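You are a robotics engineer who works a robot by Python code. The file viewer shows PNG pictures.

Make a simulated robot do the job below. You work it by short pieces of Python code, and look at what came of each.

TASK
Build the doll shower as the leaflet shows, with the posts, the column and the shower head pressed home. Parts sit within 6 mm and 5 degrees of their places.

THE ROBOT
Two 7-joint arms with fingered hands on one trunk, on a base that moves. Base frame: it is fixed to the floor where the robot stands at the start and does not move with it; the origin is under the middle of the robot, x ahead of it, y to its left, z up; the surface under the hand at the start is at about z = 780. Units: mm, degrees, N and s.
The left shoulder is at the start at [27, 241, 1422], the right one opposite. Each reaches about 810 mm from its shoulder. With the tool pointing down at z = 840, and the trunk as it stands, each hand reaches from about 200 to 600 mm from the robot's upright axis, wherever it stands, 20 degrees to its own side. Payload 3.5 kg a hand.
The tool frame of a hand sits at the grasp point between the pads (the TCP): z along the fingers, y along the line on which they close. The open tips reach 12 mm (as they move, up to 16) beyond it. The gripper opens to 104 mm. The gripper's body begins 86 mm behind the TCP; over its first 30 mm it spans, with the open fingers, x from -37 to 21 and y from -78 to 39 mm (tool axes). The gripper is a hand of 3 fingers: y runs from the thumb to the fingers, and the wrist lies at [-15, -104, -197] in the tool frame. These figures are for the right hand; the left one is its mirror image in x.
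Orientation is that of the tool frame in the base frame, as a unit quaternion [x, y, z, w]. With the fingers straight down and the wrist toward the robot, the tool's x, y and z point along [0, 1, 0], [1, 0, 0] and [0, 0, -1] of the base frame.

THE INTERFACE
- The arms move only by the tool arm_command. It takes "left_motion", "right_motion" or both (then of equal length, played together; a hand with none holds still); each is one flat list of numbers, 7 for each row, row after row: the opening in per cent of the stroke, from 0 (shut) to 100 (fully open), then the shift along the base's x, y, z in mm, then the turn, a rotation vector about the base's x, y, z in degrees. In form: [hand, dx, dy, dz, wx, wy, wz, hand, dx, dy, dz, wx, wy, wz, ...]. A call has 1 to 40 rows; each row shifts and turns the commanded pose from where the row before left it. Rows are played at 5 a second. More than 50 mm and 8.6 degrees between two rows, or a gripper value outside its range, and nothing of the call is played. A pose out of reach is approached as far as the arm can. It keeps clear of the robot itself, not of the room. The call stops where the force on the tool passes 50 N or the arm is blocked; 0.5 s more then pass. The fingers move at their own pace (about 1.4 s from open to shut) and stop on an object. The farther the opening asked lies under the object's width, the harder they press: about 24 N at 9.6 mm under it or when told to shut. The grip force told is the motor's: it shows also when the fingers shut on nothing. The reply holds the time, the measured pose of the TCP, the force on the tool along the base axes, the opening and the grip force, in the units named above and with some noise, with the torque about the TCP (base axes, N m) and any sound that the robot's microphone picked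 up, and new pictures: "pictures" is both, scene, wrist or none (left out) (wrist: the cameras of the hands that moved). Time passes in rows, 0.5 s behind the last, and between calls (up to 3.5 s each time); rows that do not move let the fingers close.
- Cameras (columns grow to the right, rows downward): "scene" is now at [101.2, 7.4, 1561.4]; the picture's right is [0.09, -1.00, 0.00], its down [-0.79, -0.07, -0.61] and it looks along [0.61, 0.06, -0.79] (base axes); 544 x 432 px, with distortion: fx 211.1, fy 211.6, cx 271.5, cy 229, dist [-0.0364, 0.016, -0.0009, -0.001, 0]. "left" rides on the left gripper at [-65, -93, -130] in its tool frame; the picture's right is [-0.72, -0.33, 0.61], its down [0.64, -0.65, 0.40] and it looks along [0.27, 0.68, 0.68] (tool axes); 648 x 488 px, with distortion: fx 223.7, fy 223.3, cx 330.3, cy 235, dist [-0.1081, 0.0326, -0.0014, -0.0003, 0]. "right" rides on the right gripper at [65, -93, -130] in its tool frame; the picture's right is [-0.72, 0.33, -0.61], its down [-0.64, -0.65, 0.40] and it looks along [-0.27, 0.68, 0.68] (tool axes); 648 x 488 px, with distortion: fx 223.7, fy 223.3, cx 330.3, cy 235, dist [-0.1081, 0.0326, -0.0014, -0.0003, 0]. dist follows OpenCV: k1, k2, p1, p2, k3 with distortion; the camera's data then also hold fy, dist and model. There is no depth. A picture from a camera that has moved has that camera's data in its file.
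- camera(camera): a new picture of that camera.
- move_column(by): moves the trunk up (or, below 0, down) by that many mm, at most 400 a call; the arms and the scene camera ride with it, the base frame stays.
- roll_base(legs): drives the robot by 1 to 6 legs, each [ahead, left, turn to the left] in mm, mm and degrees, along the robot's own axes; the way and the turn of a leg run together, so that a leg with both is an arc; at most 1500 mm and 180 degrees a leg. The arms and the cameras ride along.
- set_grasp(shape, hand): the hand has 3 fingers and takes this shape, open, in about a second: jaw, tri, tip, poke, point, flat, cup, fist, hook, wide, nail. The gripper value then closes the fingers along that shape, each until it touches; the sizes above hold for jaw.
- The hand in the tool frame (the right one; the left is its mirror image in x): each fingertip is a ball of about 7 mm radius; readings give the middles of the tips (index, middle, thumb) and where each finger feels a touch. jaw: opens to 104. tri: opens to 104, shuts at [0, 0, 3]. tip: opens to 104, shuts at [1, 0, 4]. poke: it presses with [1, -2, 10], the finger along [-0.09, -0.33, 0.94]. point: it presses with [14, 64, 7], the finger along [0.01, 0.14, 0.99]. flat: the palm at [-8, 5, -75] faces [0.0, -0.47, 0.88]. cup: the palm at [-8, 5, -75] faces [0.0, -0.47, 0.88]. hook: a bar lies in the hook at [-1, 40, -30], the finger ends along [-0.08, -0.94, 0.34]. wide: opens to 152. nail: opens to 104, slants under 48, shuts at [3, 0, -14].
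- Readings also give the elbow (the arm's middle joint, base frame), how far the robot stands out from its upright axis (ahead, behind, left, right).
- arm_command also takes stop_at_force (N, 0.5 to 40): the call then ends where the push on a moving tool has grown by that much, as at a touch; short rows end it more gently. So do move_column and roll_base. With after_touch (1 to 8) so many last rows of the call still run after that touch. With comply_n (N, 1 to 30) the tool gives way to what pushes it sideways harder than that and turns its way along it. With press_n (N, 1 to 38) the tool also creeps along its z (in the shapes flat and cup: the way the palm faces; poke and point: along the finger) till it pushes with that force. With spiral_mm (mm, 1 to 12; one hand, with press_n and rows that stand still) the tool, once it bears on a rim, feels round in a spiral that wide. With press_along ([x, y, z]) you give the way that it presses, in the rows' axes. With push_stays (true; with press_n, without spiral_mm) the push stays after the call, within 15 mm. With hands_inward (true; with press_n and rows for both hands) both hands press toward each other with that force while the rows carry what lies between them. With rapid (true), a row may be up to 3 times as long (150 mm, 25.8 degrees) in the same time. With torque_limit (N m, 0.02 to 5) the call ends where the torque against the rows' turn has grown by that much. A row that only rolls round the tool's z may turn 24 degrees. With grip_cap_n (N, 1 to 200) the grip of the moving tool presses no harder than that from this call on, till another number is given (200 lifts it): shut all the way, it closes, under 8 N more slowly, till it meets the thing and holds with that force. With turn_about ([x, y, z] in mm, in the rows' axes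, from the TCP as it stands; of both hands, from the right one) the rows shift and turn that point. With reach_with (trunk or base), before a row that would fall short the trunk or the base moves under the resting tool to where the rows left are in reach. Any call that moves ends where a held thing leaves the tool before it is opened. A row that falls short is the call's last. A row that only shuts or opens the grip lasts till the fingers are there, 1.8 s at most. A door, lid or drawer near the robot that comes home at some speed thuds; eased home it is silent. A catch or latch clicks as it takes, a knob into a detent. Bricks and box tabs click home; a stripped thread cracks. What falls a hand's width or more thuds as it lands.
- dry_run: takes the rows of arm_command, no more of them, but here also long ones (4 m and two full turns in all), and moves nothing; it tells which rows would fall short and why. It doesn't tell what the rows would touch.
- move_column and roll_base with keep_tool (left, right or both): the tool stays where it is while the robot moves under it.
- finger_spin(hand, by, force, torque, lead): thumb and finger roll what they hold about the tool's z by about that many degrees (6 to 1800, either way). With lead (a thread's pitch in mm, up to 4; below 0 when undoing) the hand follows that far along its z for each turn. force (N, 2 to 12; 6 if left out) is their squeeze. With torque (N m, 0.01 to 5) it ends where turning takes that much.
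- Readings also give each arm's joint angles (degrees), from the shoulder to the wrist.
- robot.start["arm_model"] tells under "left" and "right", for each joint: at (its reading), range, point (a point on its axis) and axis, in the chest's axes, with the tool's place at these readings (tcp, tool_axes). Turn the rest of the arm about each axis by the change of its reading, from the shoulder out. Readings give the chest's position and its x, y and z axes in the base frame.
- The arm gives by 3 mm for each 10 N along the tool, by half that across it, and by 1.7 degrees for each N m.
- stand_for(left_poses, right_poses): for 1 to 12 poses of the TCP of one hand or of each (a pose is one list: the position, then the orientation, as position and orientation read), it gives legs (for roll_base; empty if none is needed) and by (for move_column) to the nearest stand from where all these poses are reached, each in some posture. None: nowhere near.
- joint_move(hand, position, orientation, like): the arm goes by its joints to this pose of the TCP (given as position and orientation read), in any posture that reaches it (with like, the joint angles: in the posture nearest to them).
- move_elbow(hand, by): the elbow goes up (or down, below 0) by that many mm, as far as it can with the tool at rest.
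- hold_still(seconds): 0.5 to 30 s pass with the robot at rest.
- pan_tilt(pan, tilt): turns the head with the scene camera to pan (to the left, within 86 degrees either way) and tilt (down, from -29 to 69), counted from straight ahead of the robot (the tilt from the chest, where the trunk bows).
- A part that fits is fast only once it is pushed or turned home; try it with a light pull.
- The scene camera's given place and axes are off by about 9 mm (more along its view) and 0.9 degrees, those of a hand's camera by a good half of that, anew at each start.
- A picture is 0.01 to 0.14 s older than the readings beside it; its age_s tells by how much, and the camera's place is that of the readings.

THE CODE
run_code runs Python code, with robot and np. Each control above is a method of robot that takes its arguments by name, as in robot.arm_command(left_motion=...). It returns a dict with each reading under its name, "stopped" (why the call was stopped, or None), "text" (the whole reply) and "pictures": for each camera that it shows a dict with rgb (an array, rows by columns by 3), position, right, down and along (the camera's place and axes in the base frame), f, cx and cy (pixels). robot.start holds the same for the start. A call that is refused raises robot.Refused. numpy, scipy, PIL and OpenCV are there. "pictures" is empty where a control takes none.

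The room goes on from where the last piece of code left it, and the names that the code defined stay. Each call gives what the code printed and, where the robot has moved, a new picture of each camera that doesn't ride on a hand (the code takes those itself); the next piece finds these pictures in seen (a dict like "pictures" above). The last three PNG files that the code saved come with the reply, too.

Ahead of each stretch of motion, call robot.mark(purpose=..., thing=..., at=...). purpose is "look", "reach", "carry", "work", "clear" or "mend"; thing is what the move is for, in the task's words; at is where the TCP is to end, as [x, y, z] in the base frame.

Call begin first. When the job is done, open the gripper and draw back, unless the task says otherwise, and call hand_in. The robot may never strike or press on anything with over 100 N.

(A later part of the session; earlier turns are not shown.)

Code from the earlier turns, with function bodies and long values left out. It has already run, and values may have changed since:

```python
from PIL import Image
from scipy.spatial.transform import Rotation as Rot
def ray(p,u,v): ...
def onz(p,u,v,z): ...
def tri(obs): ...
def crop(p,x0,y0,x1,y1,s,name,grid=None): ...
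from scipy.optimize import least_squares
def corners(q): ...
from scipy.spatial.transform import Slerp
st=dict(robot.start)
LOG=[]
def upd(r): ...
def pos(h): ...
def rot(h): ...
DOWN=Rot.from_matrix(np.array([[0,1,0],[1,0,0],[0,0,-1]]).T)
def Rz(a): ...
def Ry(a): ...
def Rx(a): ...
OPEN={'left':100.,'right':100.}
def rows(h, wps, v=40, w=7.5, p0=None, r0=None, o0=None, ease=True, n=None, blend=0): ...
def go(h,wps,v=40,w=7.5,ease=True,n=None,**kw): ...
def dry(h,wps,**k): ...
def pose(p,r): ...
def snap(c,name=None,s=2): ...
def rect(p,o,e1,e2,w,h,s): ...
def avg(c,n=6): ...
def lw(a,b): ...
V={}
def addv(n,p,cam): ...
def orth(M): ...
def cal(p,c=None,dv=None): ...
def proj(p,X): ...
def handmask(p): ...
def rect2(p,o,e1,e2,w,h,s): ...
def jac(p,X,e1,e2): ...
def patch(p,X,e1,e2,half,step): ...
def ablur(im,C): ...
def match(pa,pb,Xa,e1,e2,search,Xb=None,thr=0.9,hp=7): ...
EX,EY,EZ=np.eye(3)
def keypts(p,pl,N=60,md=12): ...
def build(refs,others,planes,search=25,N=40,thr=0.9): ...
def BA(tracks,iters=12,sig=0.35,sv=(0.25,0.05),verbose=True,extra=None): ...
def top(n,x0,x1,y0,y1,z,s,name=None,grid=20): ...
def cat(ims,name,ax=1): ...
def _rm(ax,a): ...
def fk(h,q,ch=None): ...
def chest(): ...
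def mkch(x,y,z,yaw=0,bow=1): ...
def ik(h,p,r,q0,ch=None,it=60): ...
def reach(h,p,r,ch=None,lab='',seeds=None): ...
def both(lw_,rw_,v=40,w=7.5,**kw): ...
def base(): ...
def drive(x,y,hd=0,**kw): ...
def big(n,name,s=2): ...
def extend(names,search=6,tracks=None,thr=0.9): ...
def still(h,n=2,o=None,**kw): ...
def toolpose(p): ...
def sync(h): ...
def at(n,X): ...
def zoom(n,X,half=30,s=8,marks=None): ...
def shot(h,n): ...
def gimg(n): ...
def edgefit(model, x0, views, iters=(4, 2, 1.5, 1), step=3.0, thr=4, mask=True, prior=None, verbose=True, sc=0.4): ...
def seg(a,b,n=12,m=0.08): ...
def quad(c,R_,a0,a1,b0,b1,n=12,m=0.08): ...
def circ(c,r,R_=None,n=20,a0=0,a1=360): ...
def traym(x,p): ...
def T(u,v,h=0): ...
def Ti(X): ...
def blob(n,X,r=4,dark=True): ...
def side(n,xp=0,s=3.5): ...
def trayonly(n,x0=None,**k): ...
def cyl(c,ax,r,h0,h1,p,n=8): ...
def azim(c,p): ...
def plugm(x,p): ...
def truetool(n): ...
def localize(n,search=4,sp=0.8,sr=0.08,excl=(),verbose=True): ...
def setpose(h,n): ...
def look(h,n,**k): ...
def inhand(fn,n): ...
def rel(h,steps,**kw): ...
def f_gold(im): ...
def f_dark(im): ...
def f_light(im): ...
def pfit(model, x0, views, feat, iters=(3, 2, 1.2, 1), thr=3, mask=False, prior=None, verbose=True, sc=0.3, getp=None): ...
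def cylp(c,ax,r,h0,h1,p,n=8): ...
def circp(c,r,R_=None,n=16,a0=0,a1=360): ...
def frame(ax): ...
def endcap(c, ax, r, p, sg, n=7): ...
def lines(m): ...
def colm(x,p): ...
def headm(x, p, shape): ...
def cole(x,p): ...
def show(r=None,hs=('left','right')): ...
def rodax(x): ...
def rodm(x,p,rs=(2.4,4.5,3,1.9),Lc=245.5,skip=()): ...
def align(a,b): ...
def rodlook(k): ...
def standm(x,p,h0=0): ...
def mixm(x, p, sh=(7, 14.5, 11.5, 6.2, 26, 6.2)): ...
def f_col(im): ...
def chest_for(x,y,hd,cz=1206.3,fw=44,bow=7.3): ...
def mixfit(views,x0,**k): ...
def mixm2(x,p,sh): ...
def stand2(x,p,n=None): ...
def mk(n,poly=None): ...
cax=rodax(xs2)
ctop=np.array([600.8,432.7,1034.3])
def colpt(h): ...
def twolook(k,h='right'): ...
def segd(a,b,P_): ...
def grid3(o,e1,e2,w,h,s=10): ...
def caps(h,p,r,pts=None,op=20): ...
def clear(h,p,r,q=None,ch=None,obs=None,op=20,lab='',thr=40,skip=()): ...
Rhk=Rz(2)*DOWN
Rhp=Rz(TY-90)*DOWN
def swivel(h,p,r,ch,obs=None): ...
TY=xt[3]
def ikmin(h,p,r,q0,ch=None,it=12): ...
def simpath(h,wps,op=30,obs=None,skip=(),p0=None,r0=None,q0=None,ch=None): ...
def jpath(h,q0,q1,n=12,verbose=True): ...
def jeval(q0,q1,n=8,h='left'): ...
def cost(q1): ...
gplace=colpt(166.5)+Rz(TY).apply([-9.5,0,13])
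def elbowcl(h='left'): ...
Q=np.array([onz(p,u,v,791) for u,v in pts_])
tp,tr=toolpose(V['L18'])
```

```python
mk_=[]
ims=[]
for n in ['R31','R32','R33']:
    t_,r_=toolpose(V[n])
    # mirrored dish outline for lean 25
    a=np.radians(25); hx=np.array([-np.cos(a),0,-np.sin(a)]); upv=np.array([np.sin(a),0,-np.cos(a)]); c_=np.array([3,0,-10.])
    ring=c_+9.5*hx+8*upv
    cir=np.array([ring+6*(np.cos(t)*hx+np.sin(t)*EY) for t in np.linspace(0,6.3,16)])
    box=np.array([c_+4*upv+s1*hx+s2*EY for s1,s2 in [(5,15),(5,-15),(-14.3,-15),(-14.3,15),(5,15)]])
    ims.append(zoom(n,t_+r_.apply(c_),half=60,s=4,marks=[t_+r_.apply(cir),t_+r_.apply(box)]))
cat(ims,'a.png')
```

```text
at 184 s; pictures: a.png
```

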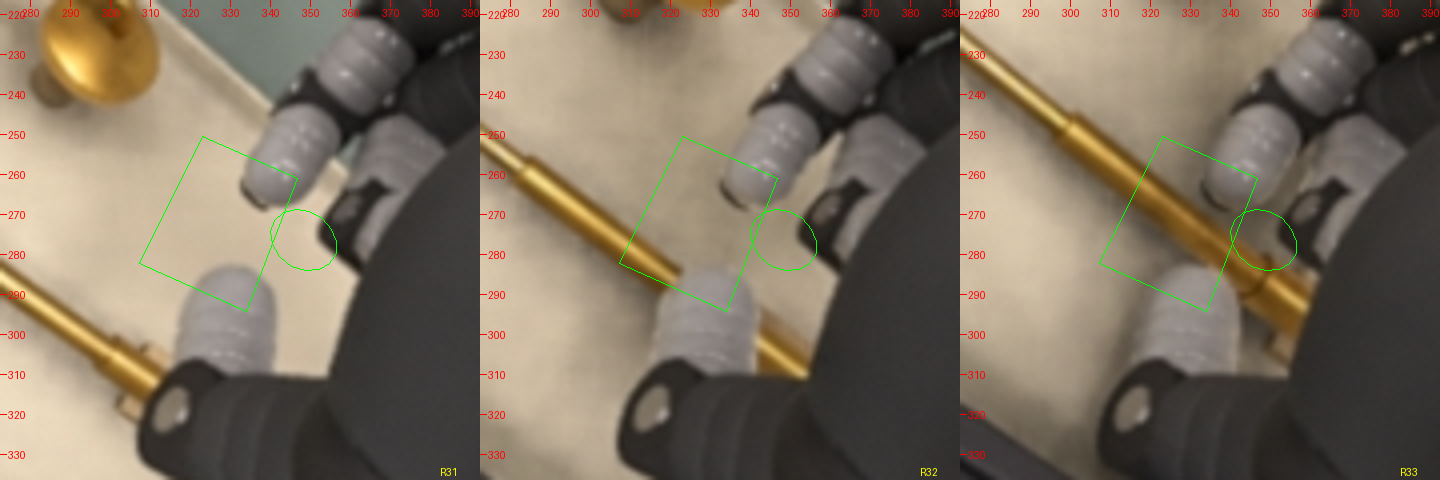

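```python
Rdk=Rz(-24)*Rx(-25)*DOWN; Rdp=Rz(TY-90)*Rx(-25)*DOWN
cn=np.array([-2.5,0,-10.5])   # pinch point, left nail
dishc=np.array([792.6,-40.2,787])+4.5*Rz(-24).apply(EY)
gd=dishc-Rdk.apply(cn); print(gd)
robot.mark(purpose='mend',thing='soap dish (grip anew, lower)',at=[float(a) for a in gd])
sync('left')
go('left',[([792,-30,832],Rdk,60)],v=25)
r=upd(robot.set_grasp(shape='nail',hand='left')); OPEN['left']=100
still('left',1,o=37)
go('left',[(gd+[0,0,17],Rdk,37)],v=15)
shot('left','L19'); tp,tr=toolpose(V['L19']); print(tp,st['left_fingertips'])
Image.fromarray(zoom('L19',[793,-38,790],half=50,s=9,marks=[np.vstack([Q,Q[:1]]),[799.3,-26,795]]+[tp+tr.apply(t) for t in st['left_fingertips']])).save('c.png')
```

```text
[793.5 -38.1 776.4]
t 184.3 stopped None
left [791.9 -29.8 833.6] rv [-24.4   5.2 -23.6] F [0.1, -0.1, -0.3] M [0.01, -0.05, -0.02] w 38.7 gf 0.0 J [77.2, 13.5, -93.0, 54.7, 70.1, -29.3, 48.4]
t 187.5 stopped None
left [792.  -29.9 833.7] rv [-24.5   5.3 -23.6] F [0.9, -0.8, -0.3] M [0.01, 0.0, 0.01] w 39.8 gf 0.1 J [77.1, 13.5, -92.9, 54.6, 70.4, -29.3, 48.0]
t 188.8 stopped None
left [795.6 -39.7 793.8] rv [-24.5   5.3 -23.6] F [0.1, 0.2, -0.1] M [0.01, 0.02, 0.0] w 40.3 gf 0.1 J [72.2, 6.6, -90.3, 41.0, 77.2, -25.7, 35.1]
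[794.5 -38.9 793.5] [[-1.8, 26.9, -14.4], [9.3, -3.8, -46.8], [-2.8, -26.5, -15.1]]
at 189 s; pictures: scene, c.png
```

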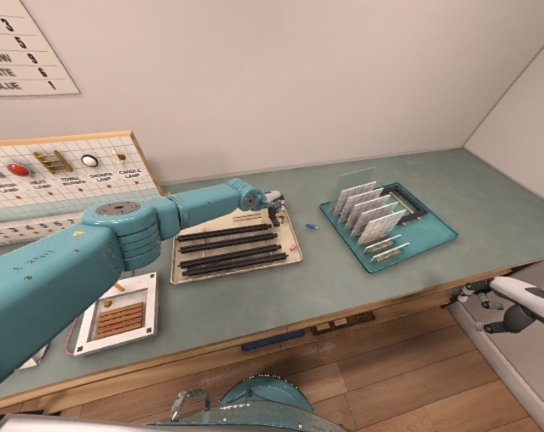

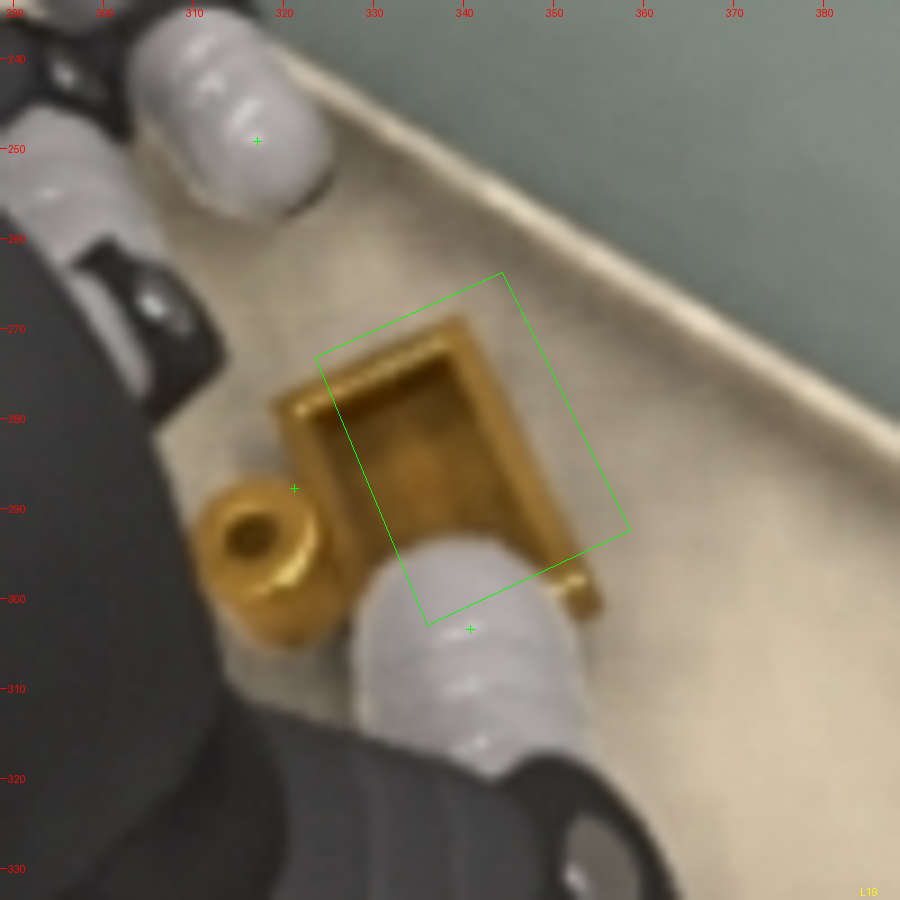

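```python
p=cal('L19')
pts3=[(318.8,277.9),(339.6,268.6),(354.6,297.7)]
for z_ in (788,790,791,792,794):
    Q3=np.array([onz(p,u,v,z_) for u,v in pts3]); c_=(Q3[0]+Q3[2])/2; d=Q3[1]-Q3[2]; print(z_,c_,[round(float(np.linalg.norm(Q3[(i+1)%3]-Q3[i])),1) for i in range(2)],np.degrees(np.arctan2(d[1],d[0])),'ring',onz(p,316.2,293.2,z_+4))
print([tp+tr.apply(t) for t in st['left_fingertips']])
cat([top(n,750,840,-80,0,791,6,grid=10) for n in ('L17','L18','L19')],'a.png')
```

```text
788 [794.2 -35.1 788. ] [19.4, 30.2] -22.57935679278082 ring [800.9 -20.6 792. ]
790 [793.1 -34.6 790. ] [19.1, 29.8] -22.57935679278091 ring [799.7 -20.4 794. ]
791 [792.6 -34.4 791. ] [19.0, 29.6] -22.57935679278086 ring [799.1 -20.3 795. ]
792 [792.  -34.2 792. ] [18.9, 29.4] -22.57935679278089 ring [798.5 -20.1 796. ]
794 [790.9 -33.8 794. ] [18.6, 29.1] -22.57935679278088 ring [797.3 -19.9 798. ]
[array([820.9, -45.8, 807.3]), array([802.5, -11.6, 832. ]), array([771.9, -24.6, 808.3])]
at 189 s; pictures: a.png
```

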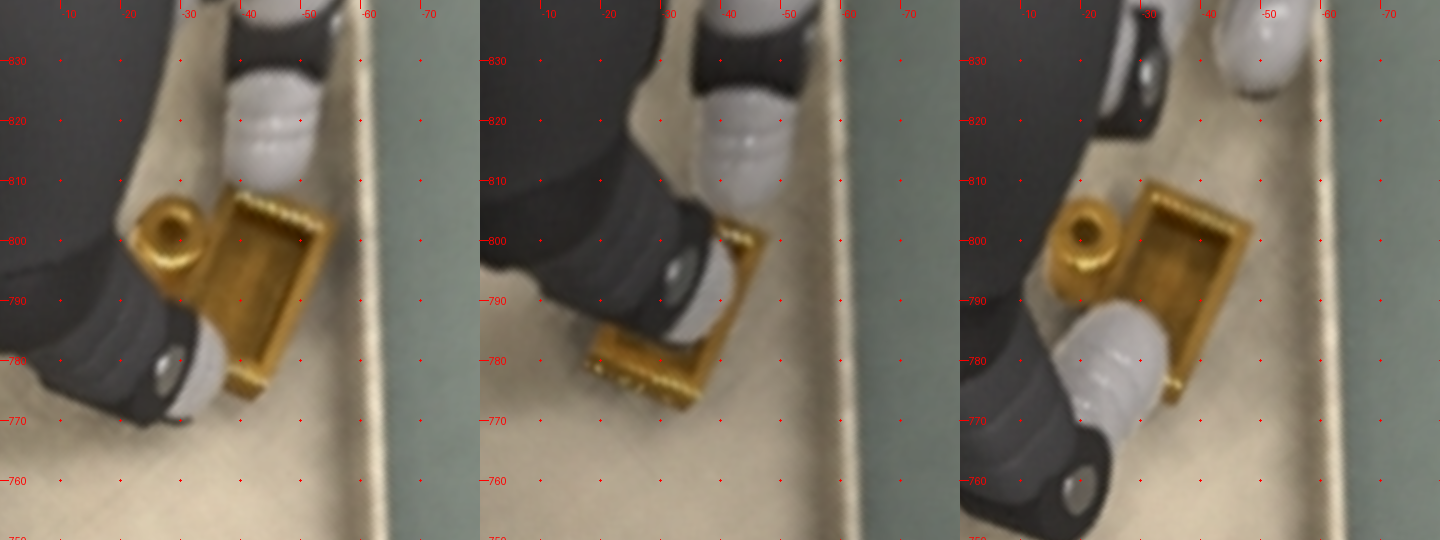

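```python
rel('left',[[-0.8,4.5,-4,0,0,0.5],[-0.4,2,-5,0,0,0.4],[0,0,-3],[0,0,-2],[0,0,-1.5],[0,0,-1.5],[0,0,-1],[0,0,-1],[0,0,-1]],stop_at_force=2.5)
shot('left','L20'); tp,tr=toolpose(V['L20']); print(tp,st['left_fingertips'])
Image.fromarray(zoom('L20',tp+tr.apply(cn),half=50,s=9,marks=[tp+tr.apply(t) for t in st['left_fingertips']]+[tp+tr.apply(cn+[0,15,0]),tp+tr.apply(cn+[0,-15,0])])).save('c.png')
```

```text
t 190.9 stopped stopped in row 8 (left hand): the force on the tool changed by as much as was asked; the commanded pose now lies on the row's line, as far along as the tool got
left [793.9 -32.8 779.1] rv [-24.3   5.1 -22.5] F [-0.7, -1.4, 0.8] M [0.04, 0.0, 0.02] w 40.3 gf 0.1 J [70.6, 6.5, -90.3, 39.8, 76.1, -24.1, 35.8]
  !! stopped in row 8 (left hand): the force on the tool changed by as much as was asked; the commanded pose now lies on the row's line, as far along as the tool got
  touch left [None, None, [2.9, -30.1, -6.8]] tips [[-1.8, 26.9, -14.4], [9.3, -3.8, -46.8], [-1.1, -27.0, -14.9]]
[793.5 -32.1 777.2] [[-1.8, 26.9, -14.4], [9.3, -3.8, -46.8], [-1.1, -27.0, -14.9]]
at 191 s; pictures: scene, c.png
```

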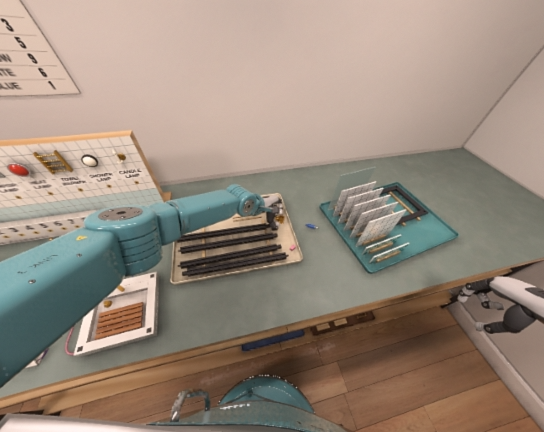

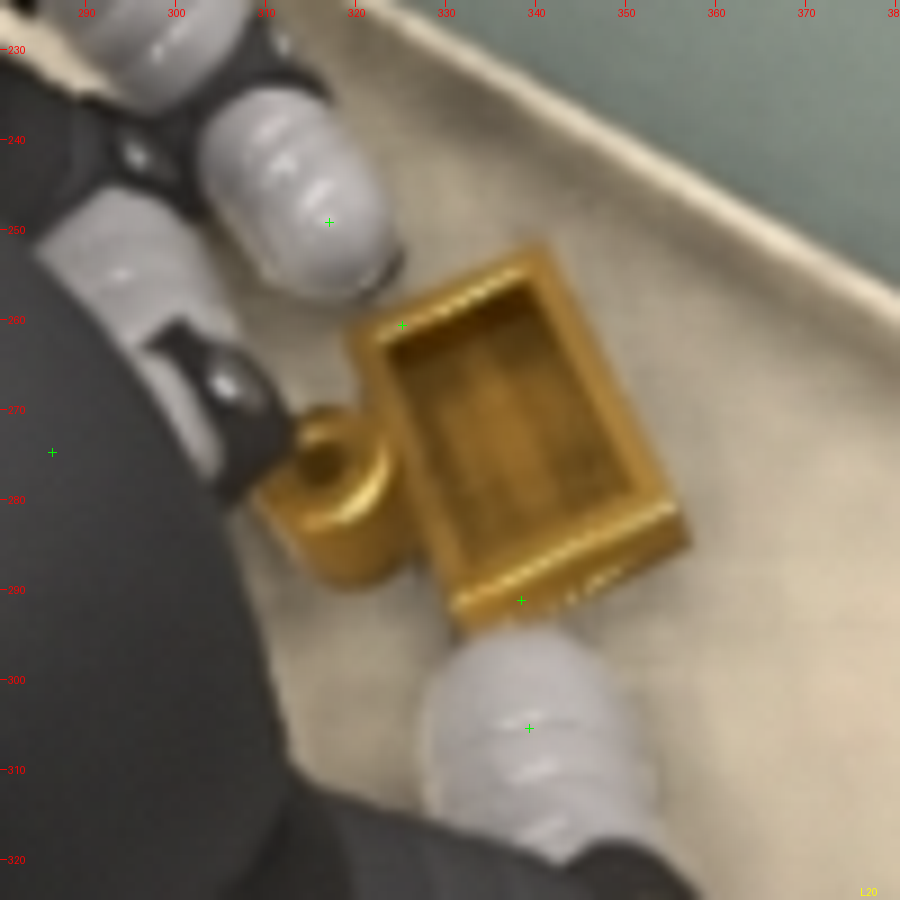

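```python
rel('left',[[-0.5,-1.2,0]])
still('left',3,o=0,grip_cap_n=6,press_n=2,press_along=[0,0,-1])
shot('left','L21'); tp,tr=toolpose(V['L21']); print(tp,st['left_fingertips'])
Image.fromarray(zoom('L21',tp+tr.apply(cn),half=50,s=9,marks=[tp+tr.apply(t) for t in st['left_touch'] if t])).save('c.png')
print([tp+tr.apply(t) for t in st['left_touch'] if t])
```

```text
t 191.4 stopped None
left [792.8 -33.2 778.6] rv [-24.3   5.1 -22.5] F [0.3, 0.3, 0.3] M [0.0, 0.03, 0.0] w 39.0 gf 0.1 J [70.5, 6.4, -90.3, 39.6, 76.0, -24.1, 35.8]
t 193.3 stopped None
left [792.8 -33.6 778.2] rv [-24.5   4.9 -22.6] F [0.0, 0.9, 3.3] M [0.02, 0.01, 0.0] w 25.0 gf 6.1 J [70.4, 6.1, -90.1, 39.2, 76.4, -24.0, 35.2]
  touch left [[-0.7, 14.5, -12.1], None, [0.1, -15.9, -11.0]] tips [[-1.9, 19.5, -13.6], [8.4, -3.9, -56.6], [-1.0, -21.0, -16.1]]
[793.1 -33.4 777.4] [[-1.9, 19.5, -13.6], [8.4, -3.9, -56.6], [-1.0, -21.0, -16.1]]
[array([808.2, -34.9, 788.6]), array([780.3, -22.8, 787.3])]
at 193 s; pictures: scene, c.png
```

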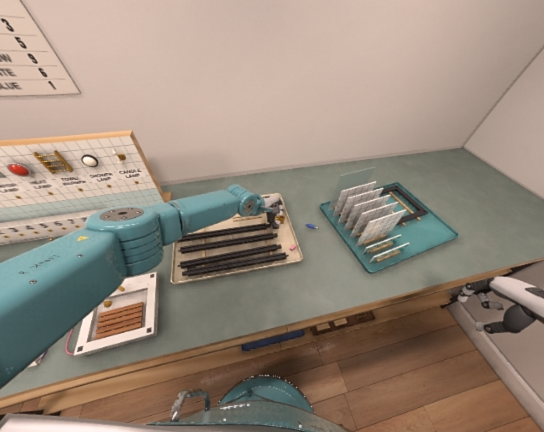

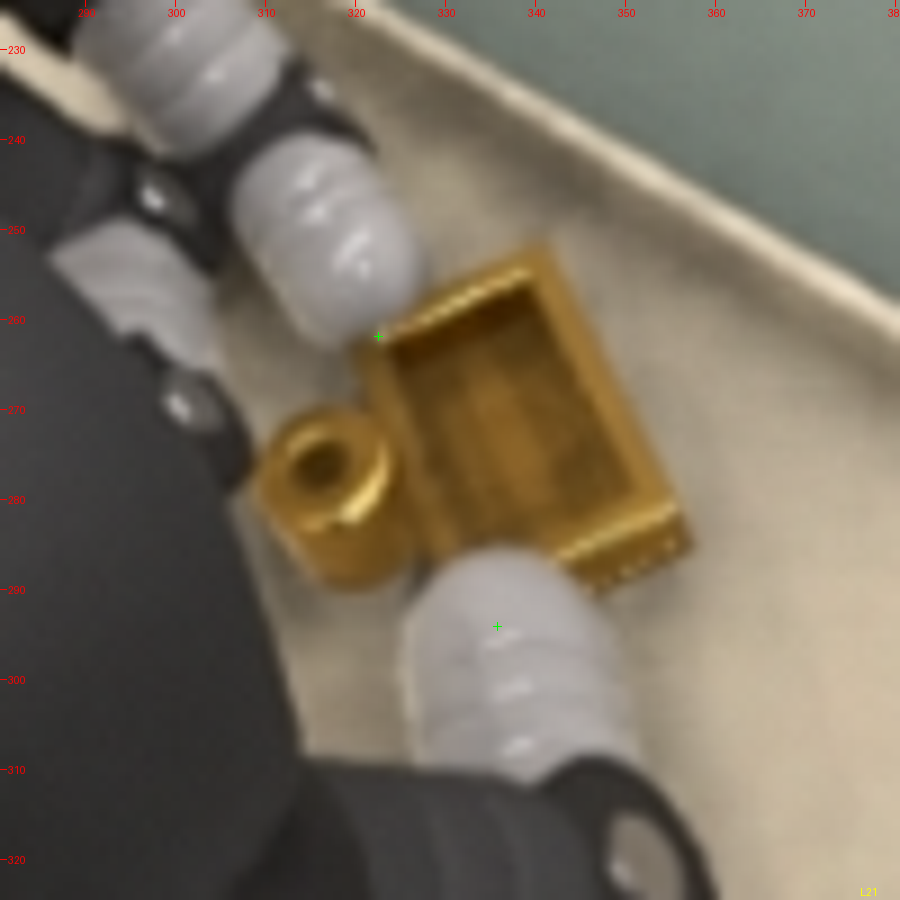

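```python
robot.mark(purpose='carry',thing='soap dish',at=[float(a) for a in gplace])
rel('left',[[0,0,3],[0,0,6],[0,1,8],[0,2,8]])
shot('left','L22'); tp,tr=toolpose(V['L22']); print(tp)
cat([zoom(n,[332,272],half=35,s=9) for n in ('L21','L22')],'c.png')
```

```text
t 194.6 stopped None
left [793.1 -31.1 803.1] rv [-24.3   4.9 -22.6] F [0.3, 0.1, 0.8] M [0.02, 0.03, 0.01] w 25.1 gf 6.2 J [73.0, 10.2, -91.1, 47.6, 70.5, -26.6, 44.0]
  touch left [[-1.4, 14.3, -12.3], None, [-1.6, -15.7, -11.6]] tips [[-1.5, 20.5, -12.3], [9.4, -3.2, -58.6], [-1.0, -21.0, -16.1]]
[792.7 -30.9 799.1]
at 195 s; pictures: scene, c.png
```

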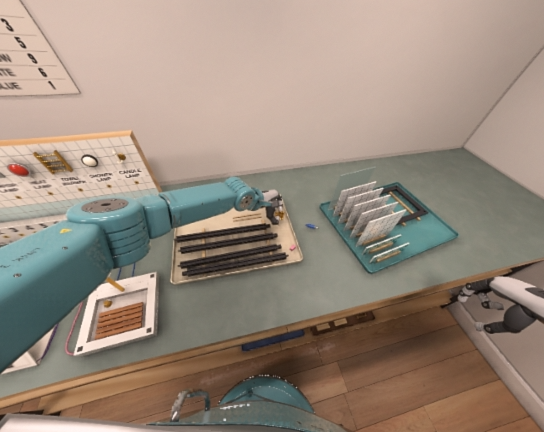

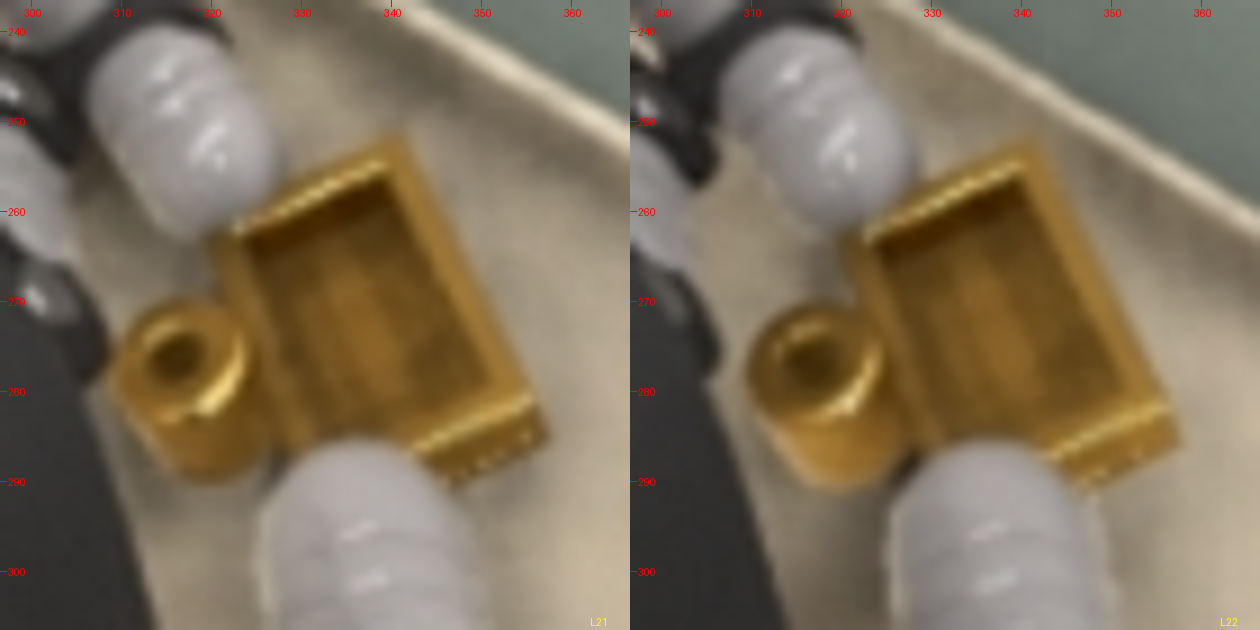

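```python
def dishm(x,p,part='all'):
    # x: ring bottom centre, yaw (long axis), tilt x,y ; box toward -ey
    R_=Rot.from_rotvec(np.radians([x[4],x[5],0]))*Rz(x[3]); c=np.array(x[:3]); f=lambda a,b,h:c+R_.apply([a,b,h])
    L_,W0,W1,H=DSH[:4]; ro,Hr,ri=DSH[4:7]; m=f(0,-(W0+W1)/2,H/2)[None]
    out=[(seg(f(-L_+1,-W1,H),f(L_-1,-W1,H),12),m),(seg(f(L_,-W1+1,H),f(L_,-W0-7,H),8),m),(seg(f(-L_,-W1+1,0),f(-L_,-W1+8,0),6),m)]
    out+=cylp(c,R_.apply(EZ),ro,1,Hr-1,p,6)[:]
    return out
DSH=[14.9,4.9,24.0,8,6,12,2.3]
def dishlines(x):
    R_=Rot.from_rotvec(np.radians([x[4],x[5],0]))*Rz(x[3]); c=np.array(x[:3]); f=lambda a,b,h:c+R_.apply([a,b,h]); L_,W0,W1,H,ro,Hr,ri=DSH
    o=[np.array([f(a,b,h) for a,b in[(L_,-W0),(L_,-W1),(-L_,-W1),(-L_,-W0),(L_,-W0)]]) for h in(0,H)]
    for r_,h in((ro,0),(ro,Hr),(ri,Hr)): o.append(np.array([f(r_*np.cos(t),r_*np.sin(t),h) for t in np.linspace(0,2*np.pi,20)]))
    return o
# manual points in L21 (on floor) and L22
def zp(X,Y,u0,v0,s): return (u0+X/s-.5,v0+Y/s-.5)
def dishpts(n,obs,x0,prior):
    p=cal(n)
    def res(x):
        R_=Rot.from_rotvec(np.radians([x[4],x[5],0]))*Rz(x[3]); r=[proj(p,np.array(x[:3])+R_.apply(a))[0]-uv for a,uv in obs]
        return np.r_[np.concatenate(r),(np.array(x)-x0)/prior*.3]
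    s=least_squares(res,x0); print(np.round(s.x,2),np.round(s.fun[:-6],1)); return s.x
L_,W0,W1,H,ro,Hr,ri=DSH
o21=[((0,0,12),zp(180,352,297,237,9)),((L_,-W1,8),zp(403,133,297,237,9)),((-L_,-W1,0),zp(553,440,297,237,9)),((-L_,-W1,8),zp(537,396,297,237,9))]
x21=dishpts('L21',o21,np.array([798,-19,783,-22.6,0,0]),np.array([10,10,.5,5,.1,.1]))
Image.fromarray(zoom('L21',[332,272],half=35,s=12,marks=dishlines(x21))).save('a.png')
```

```text
[797.6 -22.6 783.2 -23.2   0.    0. ] [ 0.7 -0.  -0.4 -0.3 -0.1  0.3 -0.2  0. ]
at 195 s; pictures: a.png
```

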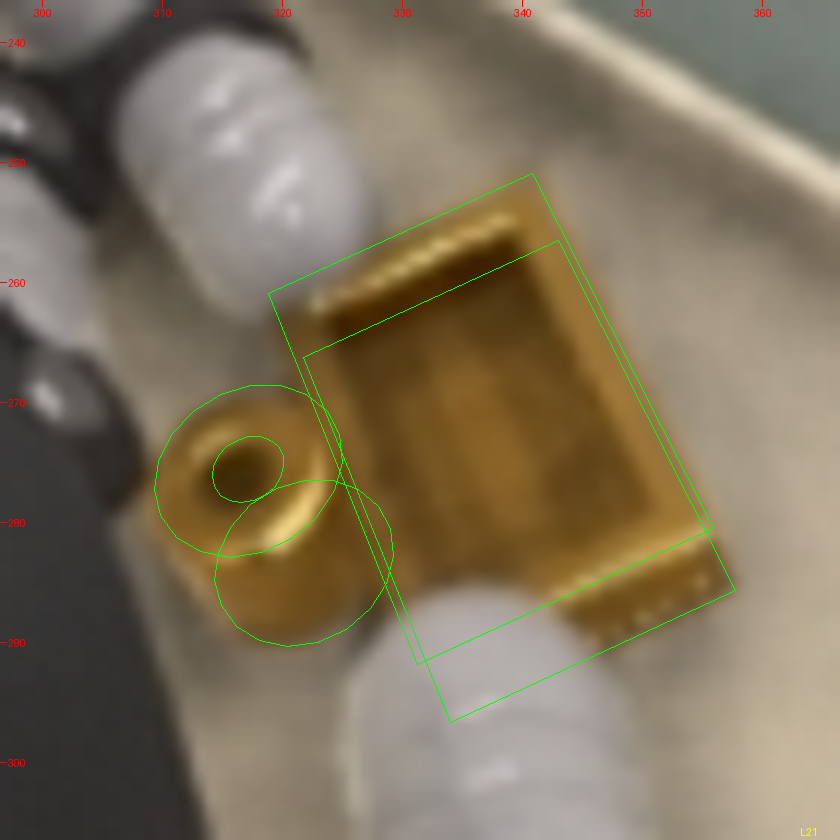

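```python
def dishm(x,p,S_=None,ringarc=(60,170),near=True):
    L_,W0,W1,H,ro,Hr,ri=S_ if S_ is not None else DSH
    R_=Rot.from_rotvec(np.radians([x[4],x[5],0]))*Rz(x[3]); c=np.array(x[:3]); f=lambda a,b,h:c+R_.apply([a,b,h]); m=f(0,-(W0+W1)/2,H/2)[None]
    arc=lambda r_,h,a0,a1,n:np.array([f(r_*np.cos(t),r_*np.sin(t),h) for t in np.radians(np.linspace(a0,a1,n))])
    out=[(seg(f(-L_+1,-W1,H),f(L_-1,-W1,H),14),m),(seg(f(L_,-W1+1,H),f(L_,-W0-8,H),8),m),(seg(f(-L_,-W1+1,0),f(-L_,-W1+6,0),5),m),(seg(f(L_-1,-W0,H),f(L_-6,-W0,H),5),m)]
    out+=[(arc(ro-.2,Hr-.2,-10,95,9),f(0,0,Hr)[None]),(arc(ro-.2,0.2,125,215,9),f(0,0,0)[None]),(seg(f(ro*np.cos(1.95),ro*np.sin(1.95),1),f(ro*np.cos(1.95),ro*np.sin(1.95),Hr-3),5),f(0,0,Hr/2)[None])]
    return out
for n,x0_ in (('L14',[799,-26.5,783,-24]),('L15',[798.3,-27.5,783,-24]),('L16',[799,-28,783,-24]),('L21',[797.6,-22.3,783,-23])):
    md=lambda x,p:dishm([x[0],x[1],783,x[2],0,0],p,[x[3],x[4],x[5],8,x[6],x[7],2.3])
    xx=pfit(md,[x0_[0],x0_[1],x0_[3],14.9,5.2,24.3,6,11.5],[n],f_gold,iters=(2,1.5,1),thr=5,prior=[3,3,3,1,1,1,.5,1.5])
DSH=[xx[3],xx[4],xx[5],8,xx[6],xx[7],2.3]; x21=np.array([xx[0],xx[1],783,xx[2],0,0])
Image.fromarray(zoom('L21',[332,272],half=35,s=12,marks=dishlines(x21))).save('a.png')
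```

```text
fit [799.62 -26.69 -24.88  14.63   4.16  25.07   5.97  10.3 ] sd [0.11 0.24 0.53 0.11 0.32 0.23 0.16 0.69] n 55 med 0.11
fit [798.08 -27.4  -24.84  14.58   4.6   24.5    5.84  10.91] sd [0.13 0.21 0.49 0.11 0.26 0.19 0.19 0.55] n 54 med 0.11
fit [798.67 -27.91 -25.01  14.57   4.67  24.64   5.79  10.72] sd [0.14 0.21 0.48 0.1  0.26 0.19 0.19 0.53] n 54 med 0.14
fit [797.92 -22.03 -23.21  14.71   5.2   24.63   5.42  12.35] sd [0.14 0.19 0.42 0.09 0.25 0.19 0.19 0.41] n 54 med 0.08
at 195 s; pictures: a.png
```

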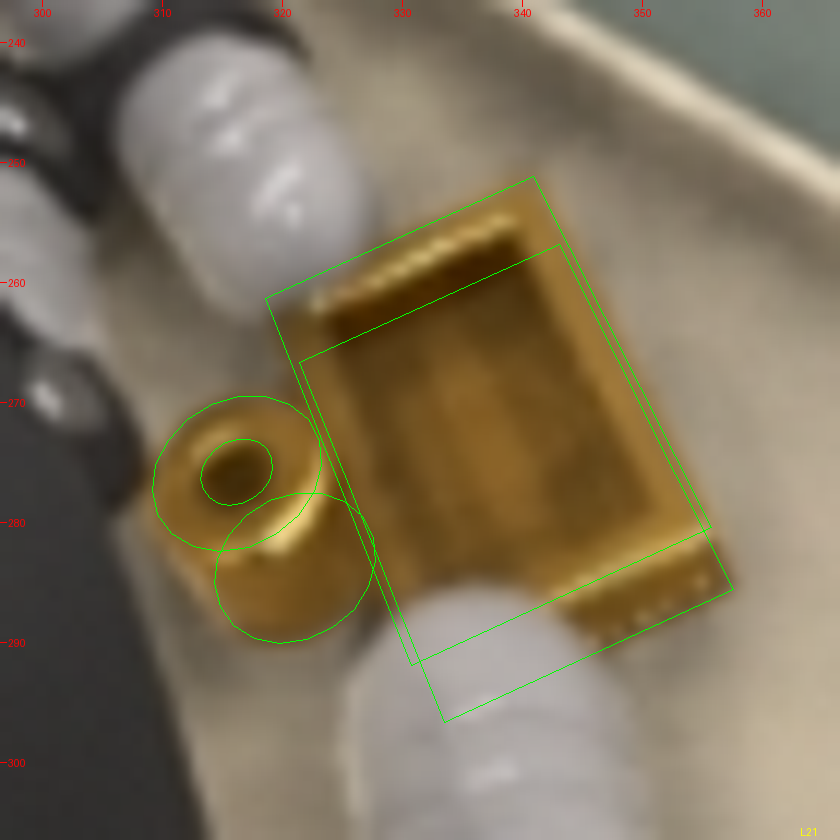

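```python
DSH=[14.7,5,24.6,8,5.7,11.7,2.3]
x21=pfit(dishm,x21,['L21'],f_gold,iters=(1.5,1),thr=5,prior=[3,3,.02,3,.02,.02])
t21,r21=truetool('L21') if False else toolpose(V['L21'])
def RX(x): return Rot.from_rotvec(np.radians([x[4],x[5],0]))*Rz(x[3])
def xof(c,R_):
    z=R_.apply(EZ); tl=align(EZ,z); yw=(tl.inv()*R_).as_rotvec()[2]; v_=np.degrees(tl.as_rotvec()); return np.r_[c,np.degrees(yw),v_[0],v_[1]]
dish_t=(r21.inv().apply(x21[:3]-t21), r21.inv()*RX(x21)); print(dish_t[0])
def dishfit(n,tp,tr,pr=(1,1,1,2,2,2)):
    x0=xof(tp+tr.apply(dish_t[0]),tr*dish_t[1]); x=pfit(dishm,x0,[n],f_gold,iters=(2,1.5,1),thr=5,prior=pr); print('  change',np.round(x-x0,2)); return x
tp,tr=toolpose(V['L22']); x22=dishfit('L22',tp,tr)
Image.fromarray(zoom('L22',[332,272],half=35,s=12,marks=dishlines(x22))).save('a.png')
dish_t=(tr.inv().apply(x22[:3]-tp), tr.inv()*RX(x22))
Rdish=align(EZ,cax)*Rz(TY-90); Rdp=Rdish*dish_t[1].inv()
def dtcp(h_): return colpt(h_)-Rdp.apply(dish_t[0])
print(dtcp(231.5+14),dtcp(166.5),np.degrees((Rdp*DOWN.inv()).as_rotvec()))
Rmid=Slerp([0,1],Rot.concatenate([rot('left'),Rdp]))
wp=[([790,20,900],Rmid(0.08)),([760,150,1030],Rmid(0.35)),([690,320,1085],Rmid(0.8)),(dtcp(231.5+25),Rdp),(dtcp(166.5),Rdp)]
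x=dry('left',wp)
for w_ in wp: reach('left',w_[0],w_[1],None,'',seeds=[[85,50,-90,90,80,-40,50]]); swivel('left',w_[0],w_[1],chest())
```

```text
fit [798.08 -22.14 783.   -23.7    0.     0.  ] sd [0.08 0.06 0.02 0.27 0.02 0.02] n 54 med 0.13
[  8.8   0.2 -10.3]
fit [798.06 -19.85 803.88 -23.7    0.36  -0.93] sd [0.28 0.13 0.39 0.39 0.74 0.96] n 53 med 0.13
  change [ 0.3 -0.2 -0.8  0.1  0.3 -0.9]
[ 588.4  432.1 1043.5] [589.2 430.8 964.6] [-20.6  18.  -81.8]
every row is in reach
left fingertips at the last pose, as now bent (base frame): [[596.0, 412.0, 981.0], [623.0, 439.0, 1017.0], [592.0, 453.0, 982.0]]
            l err 0 margin 49 q [ 75.  26. -77.  71.  69. -43.  40.] elbow [ 576.  377. 1100.] wrist [ 743.  154. 1073.]
   swivel clearance [180, 109, 45, 35, 95] D 506
            l err 0 margin 54 q [ 83.  48. -68.  86.  97. -61.  12.] elbow [ 555.  486. 1157.] wrist [ 752.  292. 1203.]
   swivel clearance [111, 34, 11, 83, 147] D 463
            l err 0 margin 27 q [ 85.  66. -62.  83. 124. -88. -27.] elbow [ 501.  561. 1184.] wrist [ 748.  451. 1257.]
   swivel clearance [31, 12, 75, 125, 179] D 472
            l err 0 margin 21 q [ 80.  89. -68.  95. 134. -94. -49.] elbow [ 404.  624. 1202.] wrist [ 672.  548. 1226.]
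   swivel clearance [4, 55, 73, 114, 141] D 433
            l err 0 margin 32 q [ 66.  87. -69.  94. 132. -83. -60.] elbow [ 409.  622. 1188.] wrist [ 673.  547. 1136.]
   swivel clearance [-8, 24, 21, 40, 60] D 437
at 195 s; pictures: scene, a.png
```

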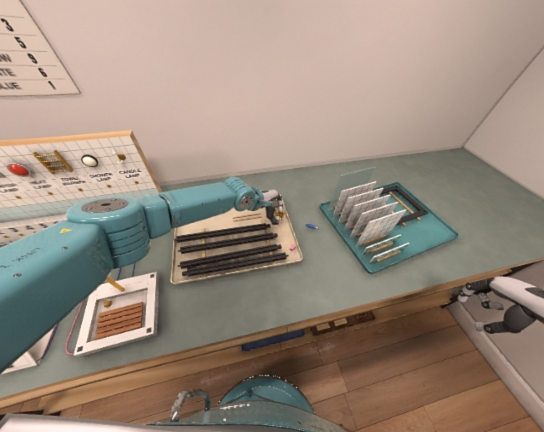

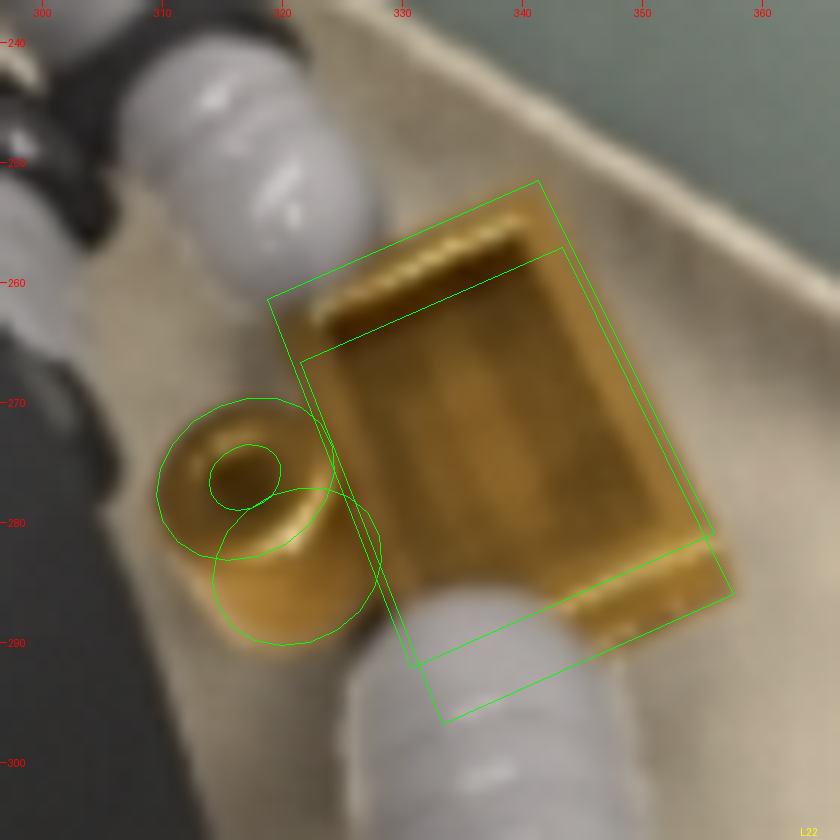

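```python
for b_ in [(168,100,-5),(168,70,-8),(168,50,-5),(168,30,-10),(168,40,0)]:
    c_=chest_for(*b_,cz=1201); print(b_)
    for lab,p_,r_ in [('above',dtcp(231.5+25),Rdp),('place',dtcp(166.5),Rdp),('headpick',[872,228,799],Rhk),('headplace',ctop+[0,0,5],Rhp)]:
        reach('left',p_,r_,c_,lab,seeds=[[85,60,-80,90,110,-70,-20]]); swivel('left',p_,r_,c_)
```

```text
(168, 100, -5)
above       l err 0 margin 14 q [  87.   71.  -71.   83.  130. -101.  -50.] elbow [ 400.  598. 1186.] wrist [ 672.  548. 1226.]
   swivel clearance [32, 72, 85, 117, 140] D 472
place       l err 0 margin 22 q [ 72.  70. -68.  82. 125. -93. -59.] elbow [ 398.  596. 1153.] wrist [ 673.  547. 1136.]
   swivel clearance [6, 31, 29, 43, 60] D 475
headpick    l err 0 margin 38 q [ 72.  15. -78.  43.  42. -47.  49.] elbow [ 528.  362. 1076.] wrist [767. 239. 996.]
   swivel clearance [111, 93, 67, 55, 66] D 561
headplace   l err 0 margin 35 q [ 81.  83. -64. 102. 122. -80. -60.] elbow [ 342.  623. 1192.] wrist [ 605.  538. 1237.]
   swivel clearance [44, 92, 112, 140, 148] D 408
(168, 70, -8)
above       l err 0 margin 11 q [  87.   78.  -71.   81.  131. -104.  -55.] elbow [ 396.  572. 1191.] wrist [ 672.  548. 1226.]
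   swivel clearance [30, 69, 90, 119, 140] D 478
place       l err 0 margin 21 q [ 70.  76. -68.  80. 127. -94. -64.] elbow [ 396.  570. 1164.] wrist [ 673.  547. 1136.]
   swivel clearance [0, 36, 33, 46, 61] D 481
headpick    l err 0 margin 49 q [ 70.  26. -78.  53.  42. -48.  51.] elbow [ 532.  370. 1075.] wrist [767. 239. 996.]
   swivel clearance [111, 101, 66, 46, 61] D 545
headplace   l err 0 margin 33 q [ 81.  90. -67. 100. 125. -82. -67.] elbow [ 333.  594. 1203.] wrist [ 605.  538. 1237.]
   swivel clearance [41, 92, 117, 141, 148] D 417
(168, 50, -5)
above       l err 0 margin 9 q [  91.   72.  -76.   74.  130. -106.  -59.] elbow [ 395.  552. 1192.] wrist [ 672.  548. 1226.]
   swivel clearance [43, 74, 98, 122, 140] D 496
place       l err 0 margin 17 q [ 74.  71. -70.  73. 126. -98. -67.] elbow [ 394.  549. 1159.] wrist [ 673.  547. 1136.]
   swivel clearance [7, 39, 38, 49, 61] D 499
headpick    l err 0 margin 45 q [ 71.  22. -78.  47.  45. -46.  46.] elbow [ 522.  349. 1077.] wrist [767. 239. 996.]
   swivel clearance [111, 110, 82, 66, 75] D 555
headplace   l err 0 margin 30 q [ 81.  85. -65.  95. 124. -85. -69.] elbow [ 331.  577. 1196.] wrist [ 605.  538. 1237.]
   swivel clearance [50, 96, 121, 143, 148] D 436
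(168, 30, -10)
above       l err 0 margin 6 q [  87.   81.  -73.   75.  130. -109.  -62.] elbow [ 395.  533. 1195.] wrist [ 672.  548. 1226.]
   swivel clearance [38, 67, 100, 123, 141] D 496
place       l err 0 margin 17 q [ 70.  80. -69.  74. 129. -98. -72.] elbow [ 396.  531. 1172.] wrist [ 673.  547. 1136.]
   swivel clearance [0, 31, 41, 50, 62] D 499
headpick    l err 0 margin 56 q [ 69.  35. -77.  58.  44. -47.  50.] elbow [ 530.  362. 1079.] wrist [767. 239. 996.]
   swivel clearance [111, 111, 78, 53, 67] D 535
headplace   l err 0 margin 30 q [ 82.  95. -69.  94. 127. -85. -74.] elbow [ 327.  554. 1209.] wrist [ 605.  538. 1237.]
   swivel clearance [44, 89, 123, 144, 148] D 437
(168, 40, 0)
above       l err 0 margin 7 q [  94.   63.  -79.   67.  129. -108.  -61.] elbow [ 394.  536. 1196.] wrist [ 672.  548. 1226.]
   swivel clearance [60, 84, 105, 124, 140] D 516
place       l err 0 margin 14 q [  80.   62.  -74.   65.  124. -101.  -69.] elbow [ 394.  532. 1155.] wrist [ 673.  547. 1136.]
   swivel clearance [19, 44, 43, 51, 61] D 519
headpick    l err 0 margin 30 q [ 73.  11. -78.  32.  50. -41.  35.] elbow [ 510.  309. 1082.] wrist [767. 239. 996.]
   swivel clearance [111, 111, 108, 101, 105] D 574
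headplace   l err 0 margin 27 q [ 83.  76. -65.  89. 121. -88. -69.] elbow [ 331.  566. 1186.] wrist [ 605.  538. 1237.]
   swivel clearance [63, 102, 125, 143, 148] D 454
at 195 s; pictures: none, as the robot has not moved
```

```python
gplace=dtcp(166.5)
robot.mark(purpose='carry',thing='soap dish',at=[float(a) for a in gplace])
sync('left')
go('left',[([792,-15,855],rot('left'),0)],v=25)
elbowcl()
drive(168,55,-5)
elbowcl()
Rmid=Slerp([0,1],Rot.concatenate([rot('left'),Rdp]))
wp=[([780,140,1010],Rmid(0.3)),([690,320,1085],Rmid(0.8)),(dtcp(231.5+25),Rdp),(dtcp(166.5),Rdp)]
x=dry('left',wp)
for w_ in wp: reach('left',w_[0],w_[1],None,'',seeds=[[85,50,-90,90,80,-40,50]]); swivel('left',w_[0],w_[1],chest())
```

```text
t 195.9 stopped None
left [792.3 -15.2 856.1] rv [-24.3   4.9 -22.6] F [0.5, -0.7, 0.1] M [0.02, -0.02, -0.02] w 25.1 gf 5.9 J [78.6, 18.4, -91.4, 62.7, 65.7, -32.9, 53.7]
  touch left [[-0.9, 15.9, -11.6], None, [0.4, -15.8, -10.8]] tips [[-1.5, 20.5, -12.3], [9.4, -3.2, -58.6], [-1.0, -21.0, -16.1]]
elbow [582.4, 336.3, 1106.5] {'leaflet': 201, 'column': 65, 'board': 211}
base [171.   54.9  -5. ] None
t 197.2 stopped None
left [810.1  24.7 857.2] rv [-24.7   2.9 -12.9] F [0.0, 0.1, -0.7] M [0.04, 0.01, 0.01] w 25.1 gf 5.8 J [78.7, 18.3, -91.4, 62.5, 66.1, -32.8, 53.5]
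right [ 463.9 -379.8  900.8] rv [5.1 0.1 2.2] F [-0.2, 0.1, 1.1] M [0.02, -0.01, 0.0] w 40.6 gf 0.0 J [49.3, 109.5, -77.7, 131.8, 52.6, -20.6, 43.3]
  touch left [[-1.3, 15.4, -11.4], None, [-0.5, -14.5, -12.1]] tips [[-1.5, 20.5, -12.3], [9.4, -3.2, -58.6], [-1.0, -21.0, -16.1]]
elbow [540.1, 332.7, 1104.8] {'leaflet': 214, 'column': 81, 'board': 208}
every row is in reach
left fingertips at the last pose, as now bent (base frame): [[595.0, 411.0, 978.0], [622.0, 438.0, 1015.0], [591.0, 452.0, 980.0]]
            l err 0 margin 55 q [ 82.  38. -68.  76.  94. -60.  10.] elbow [ 516.  431. 1146.] wrist [ 748.  279. 1183.]
   swivel clearance [135, 80, 51, 84, 139] D 494
            l err 0 margin 19 q [ 91.  53. -66.  66. 122. -96. -37.] elbow [ 475.  496. 1190.] wrist [ 744.  453. 1257.]
   swivel clearance [72, 58, 95, 143, 180] D 518
            l err 0 margin 10 q [  90.   73.  -74.   76.  130. -105.  -58.] elbow [ 395.  558. 1193.] wrist [ 672.  548. 1226.]
   swivel clearance [41, 74, 96, 121, 141] D 492
            l err 0 margin 18 q [ 73.  71. -69.  75. 126. -97. -66.] elbow [ 394.  555. 1160.] wrist [ 673.  547. 1136.]
   swivel clearance [6, 40, 38, 48, 61] D 495
at 197 s; pictures: scene
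```

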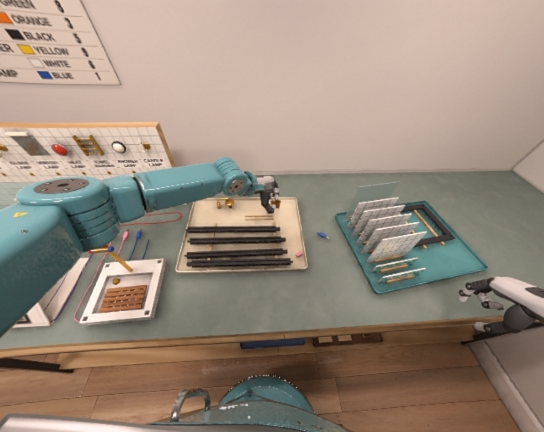

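```python
sync('left')
go('left',[(w_[0],w_[1],0) for w_ in wp[:3]],v=36,w=6)
elbowcl()
n,s,tp,tr=twolook(56,'left')
x56=dishfit(n,tp,tr)
a_=zoom(n,x56[:3]-[0,0,8],half=40,s=8,marks=dishlines(x56)+[colpt(231.5),np.array([colpt(231.5),colpt(166.5)])])
b_=zoom(s,x56[:3]-[0,0,8],half=32,s=10,marks=dishlines(x56)+[colpt(231.5)])
cat([a_,b_],'a.png'); big(n,'b.png',1.5)
```

```text
t 201.0 stopped None
left [ 588.2  432.3 1056.8] rv [-20.4  17.7 -81.7] F [0.1, 0.5, 0.2] M [0.0, -0.01, 0.0] w 25.3 gf 6.1 J [85.1, 72.7, -67.7, 76.8, 128.3, -106.5, -56.3]
  touch left [[0.5, 13.8, -10.2], None, [-0.3, -15.9, -10.2]] tips [[-2.6, 19.0, -14.3], [9.4, -3.2, -58.6], [-2.8, -21.6, -14.7]]
elbow [391.9, 560.6, 1187.6] {'leaflet': 125, 'column': 168, 'board': 210}
loc L56 76 med 0.19 [ 0.92  0.65 -0.15 -0.09  0.01 -0.04] sd [0.41 0.41 0.28]
loc S156 208 med 0.17 [ 0.13 -0.38 -0.16 -0.01 -0.01 -0.02] sd [0.35 0.37 0.29]
fit [ 597.89  437.15 1062.32  -82.11    1.22   -1.29] sd [0.12 0.36 0.53 0.5  1.8  1.02] n 39 med 0.14
  change [-1.2  2.1  2.4  1.6  2.  -0.5]
at 201 s; pictures: scene, a.png, b.png
```

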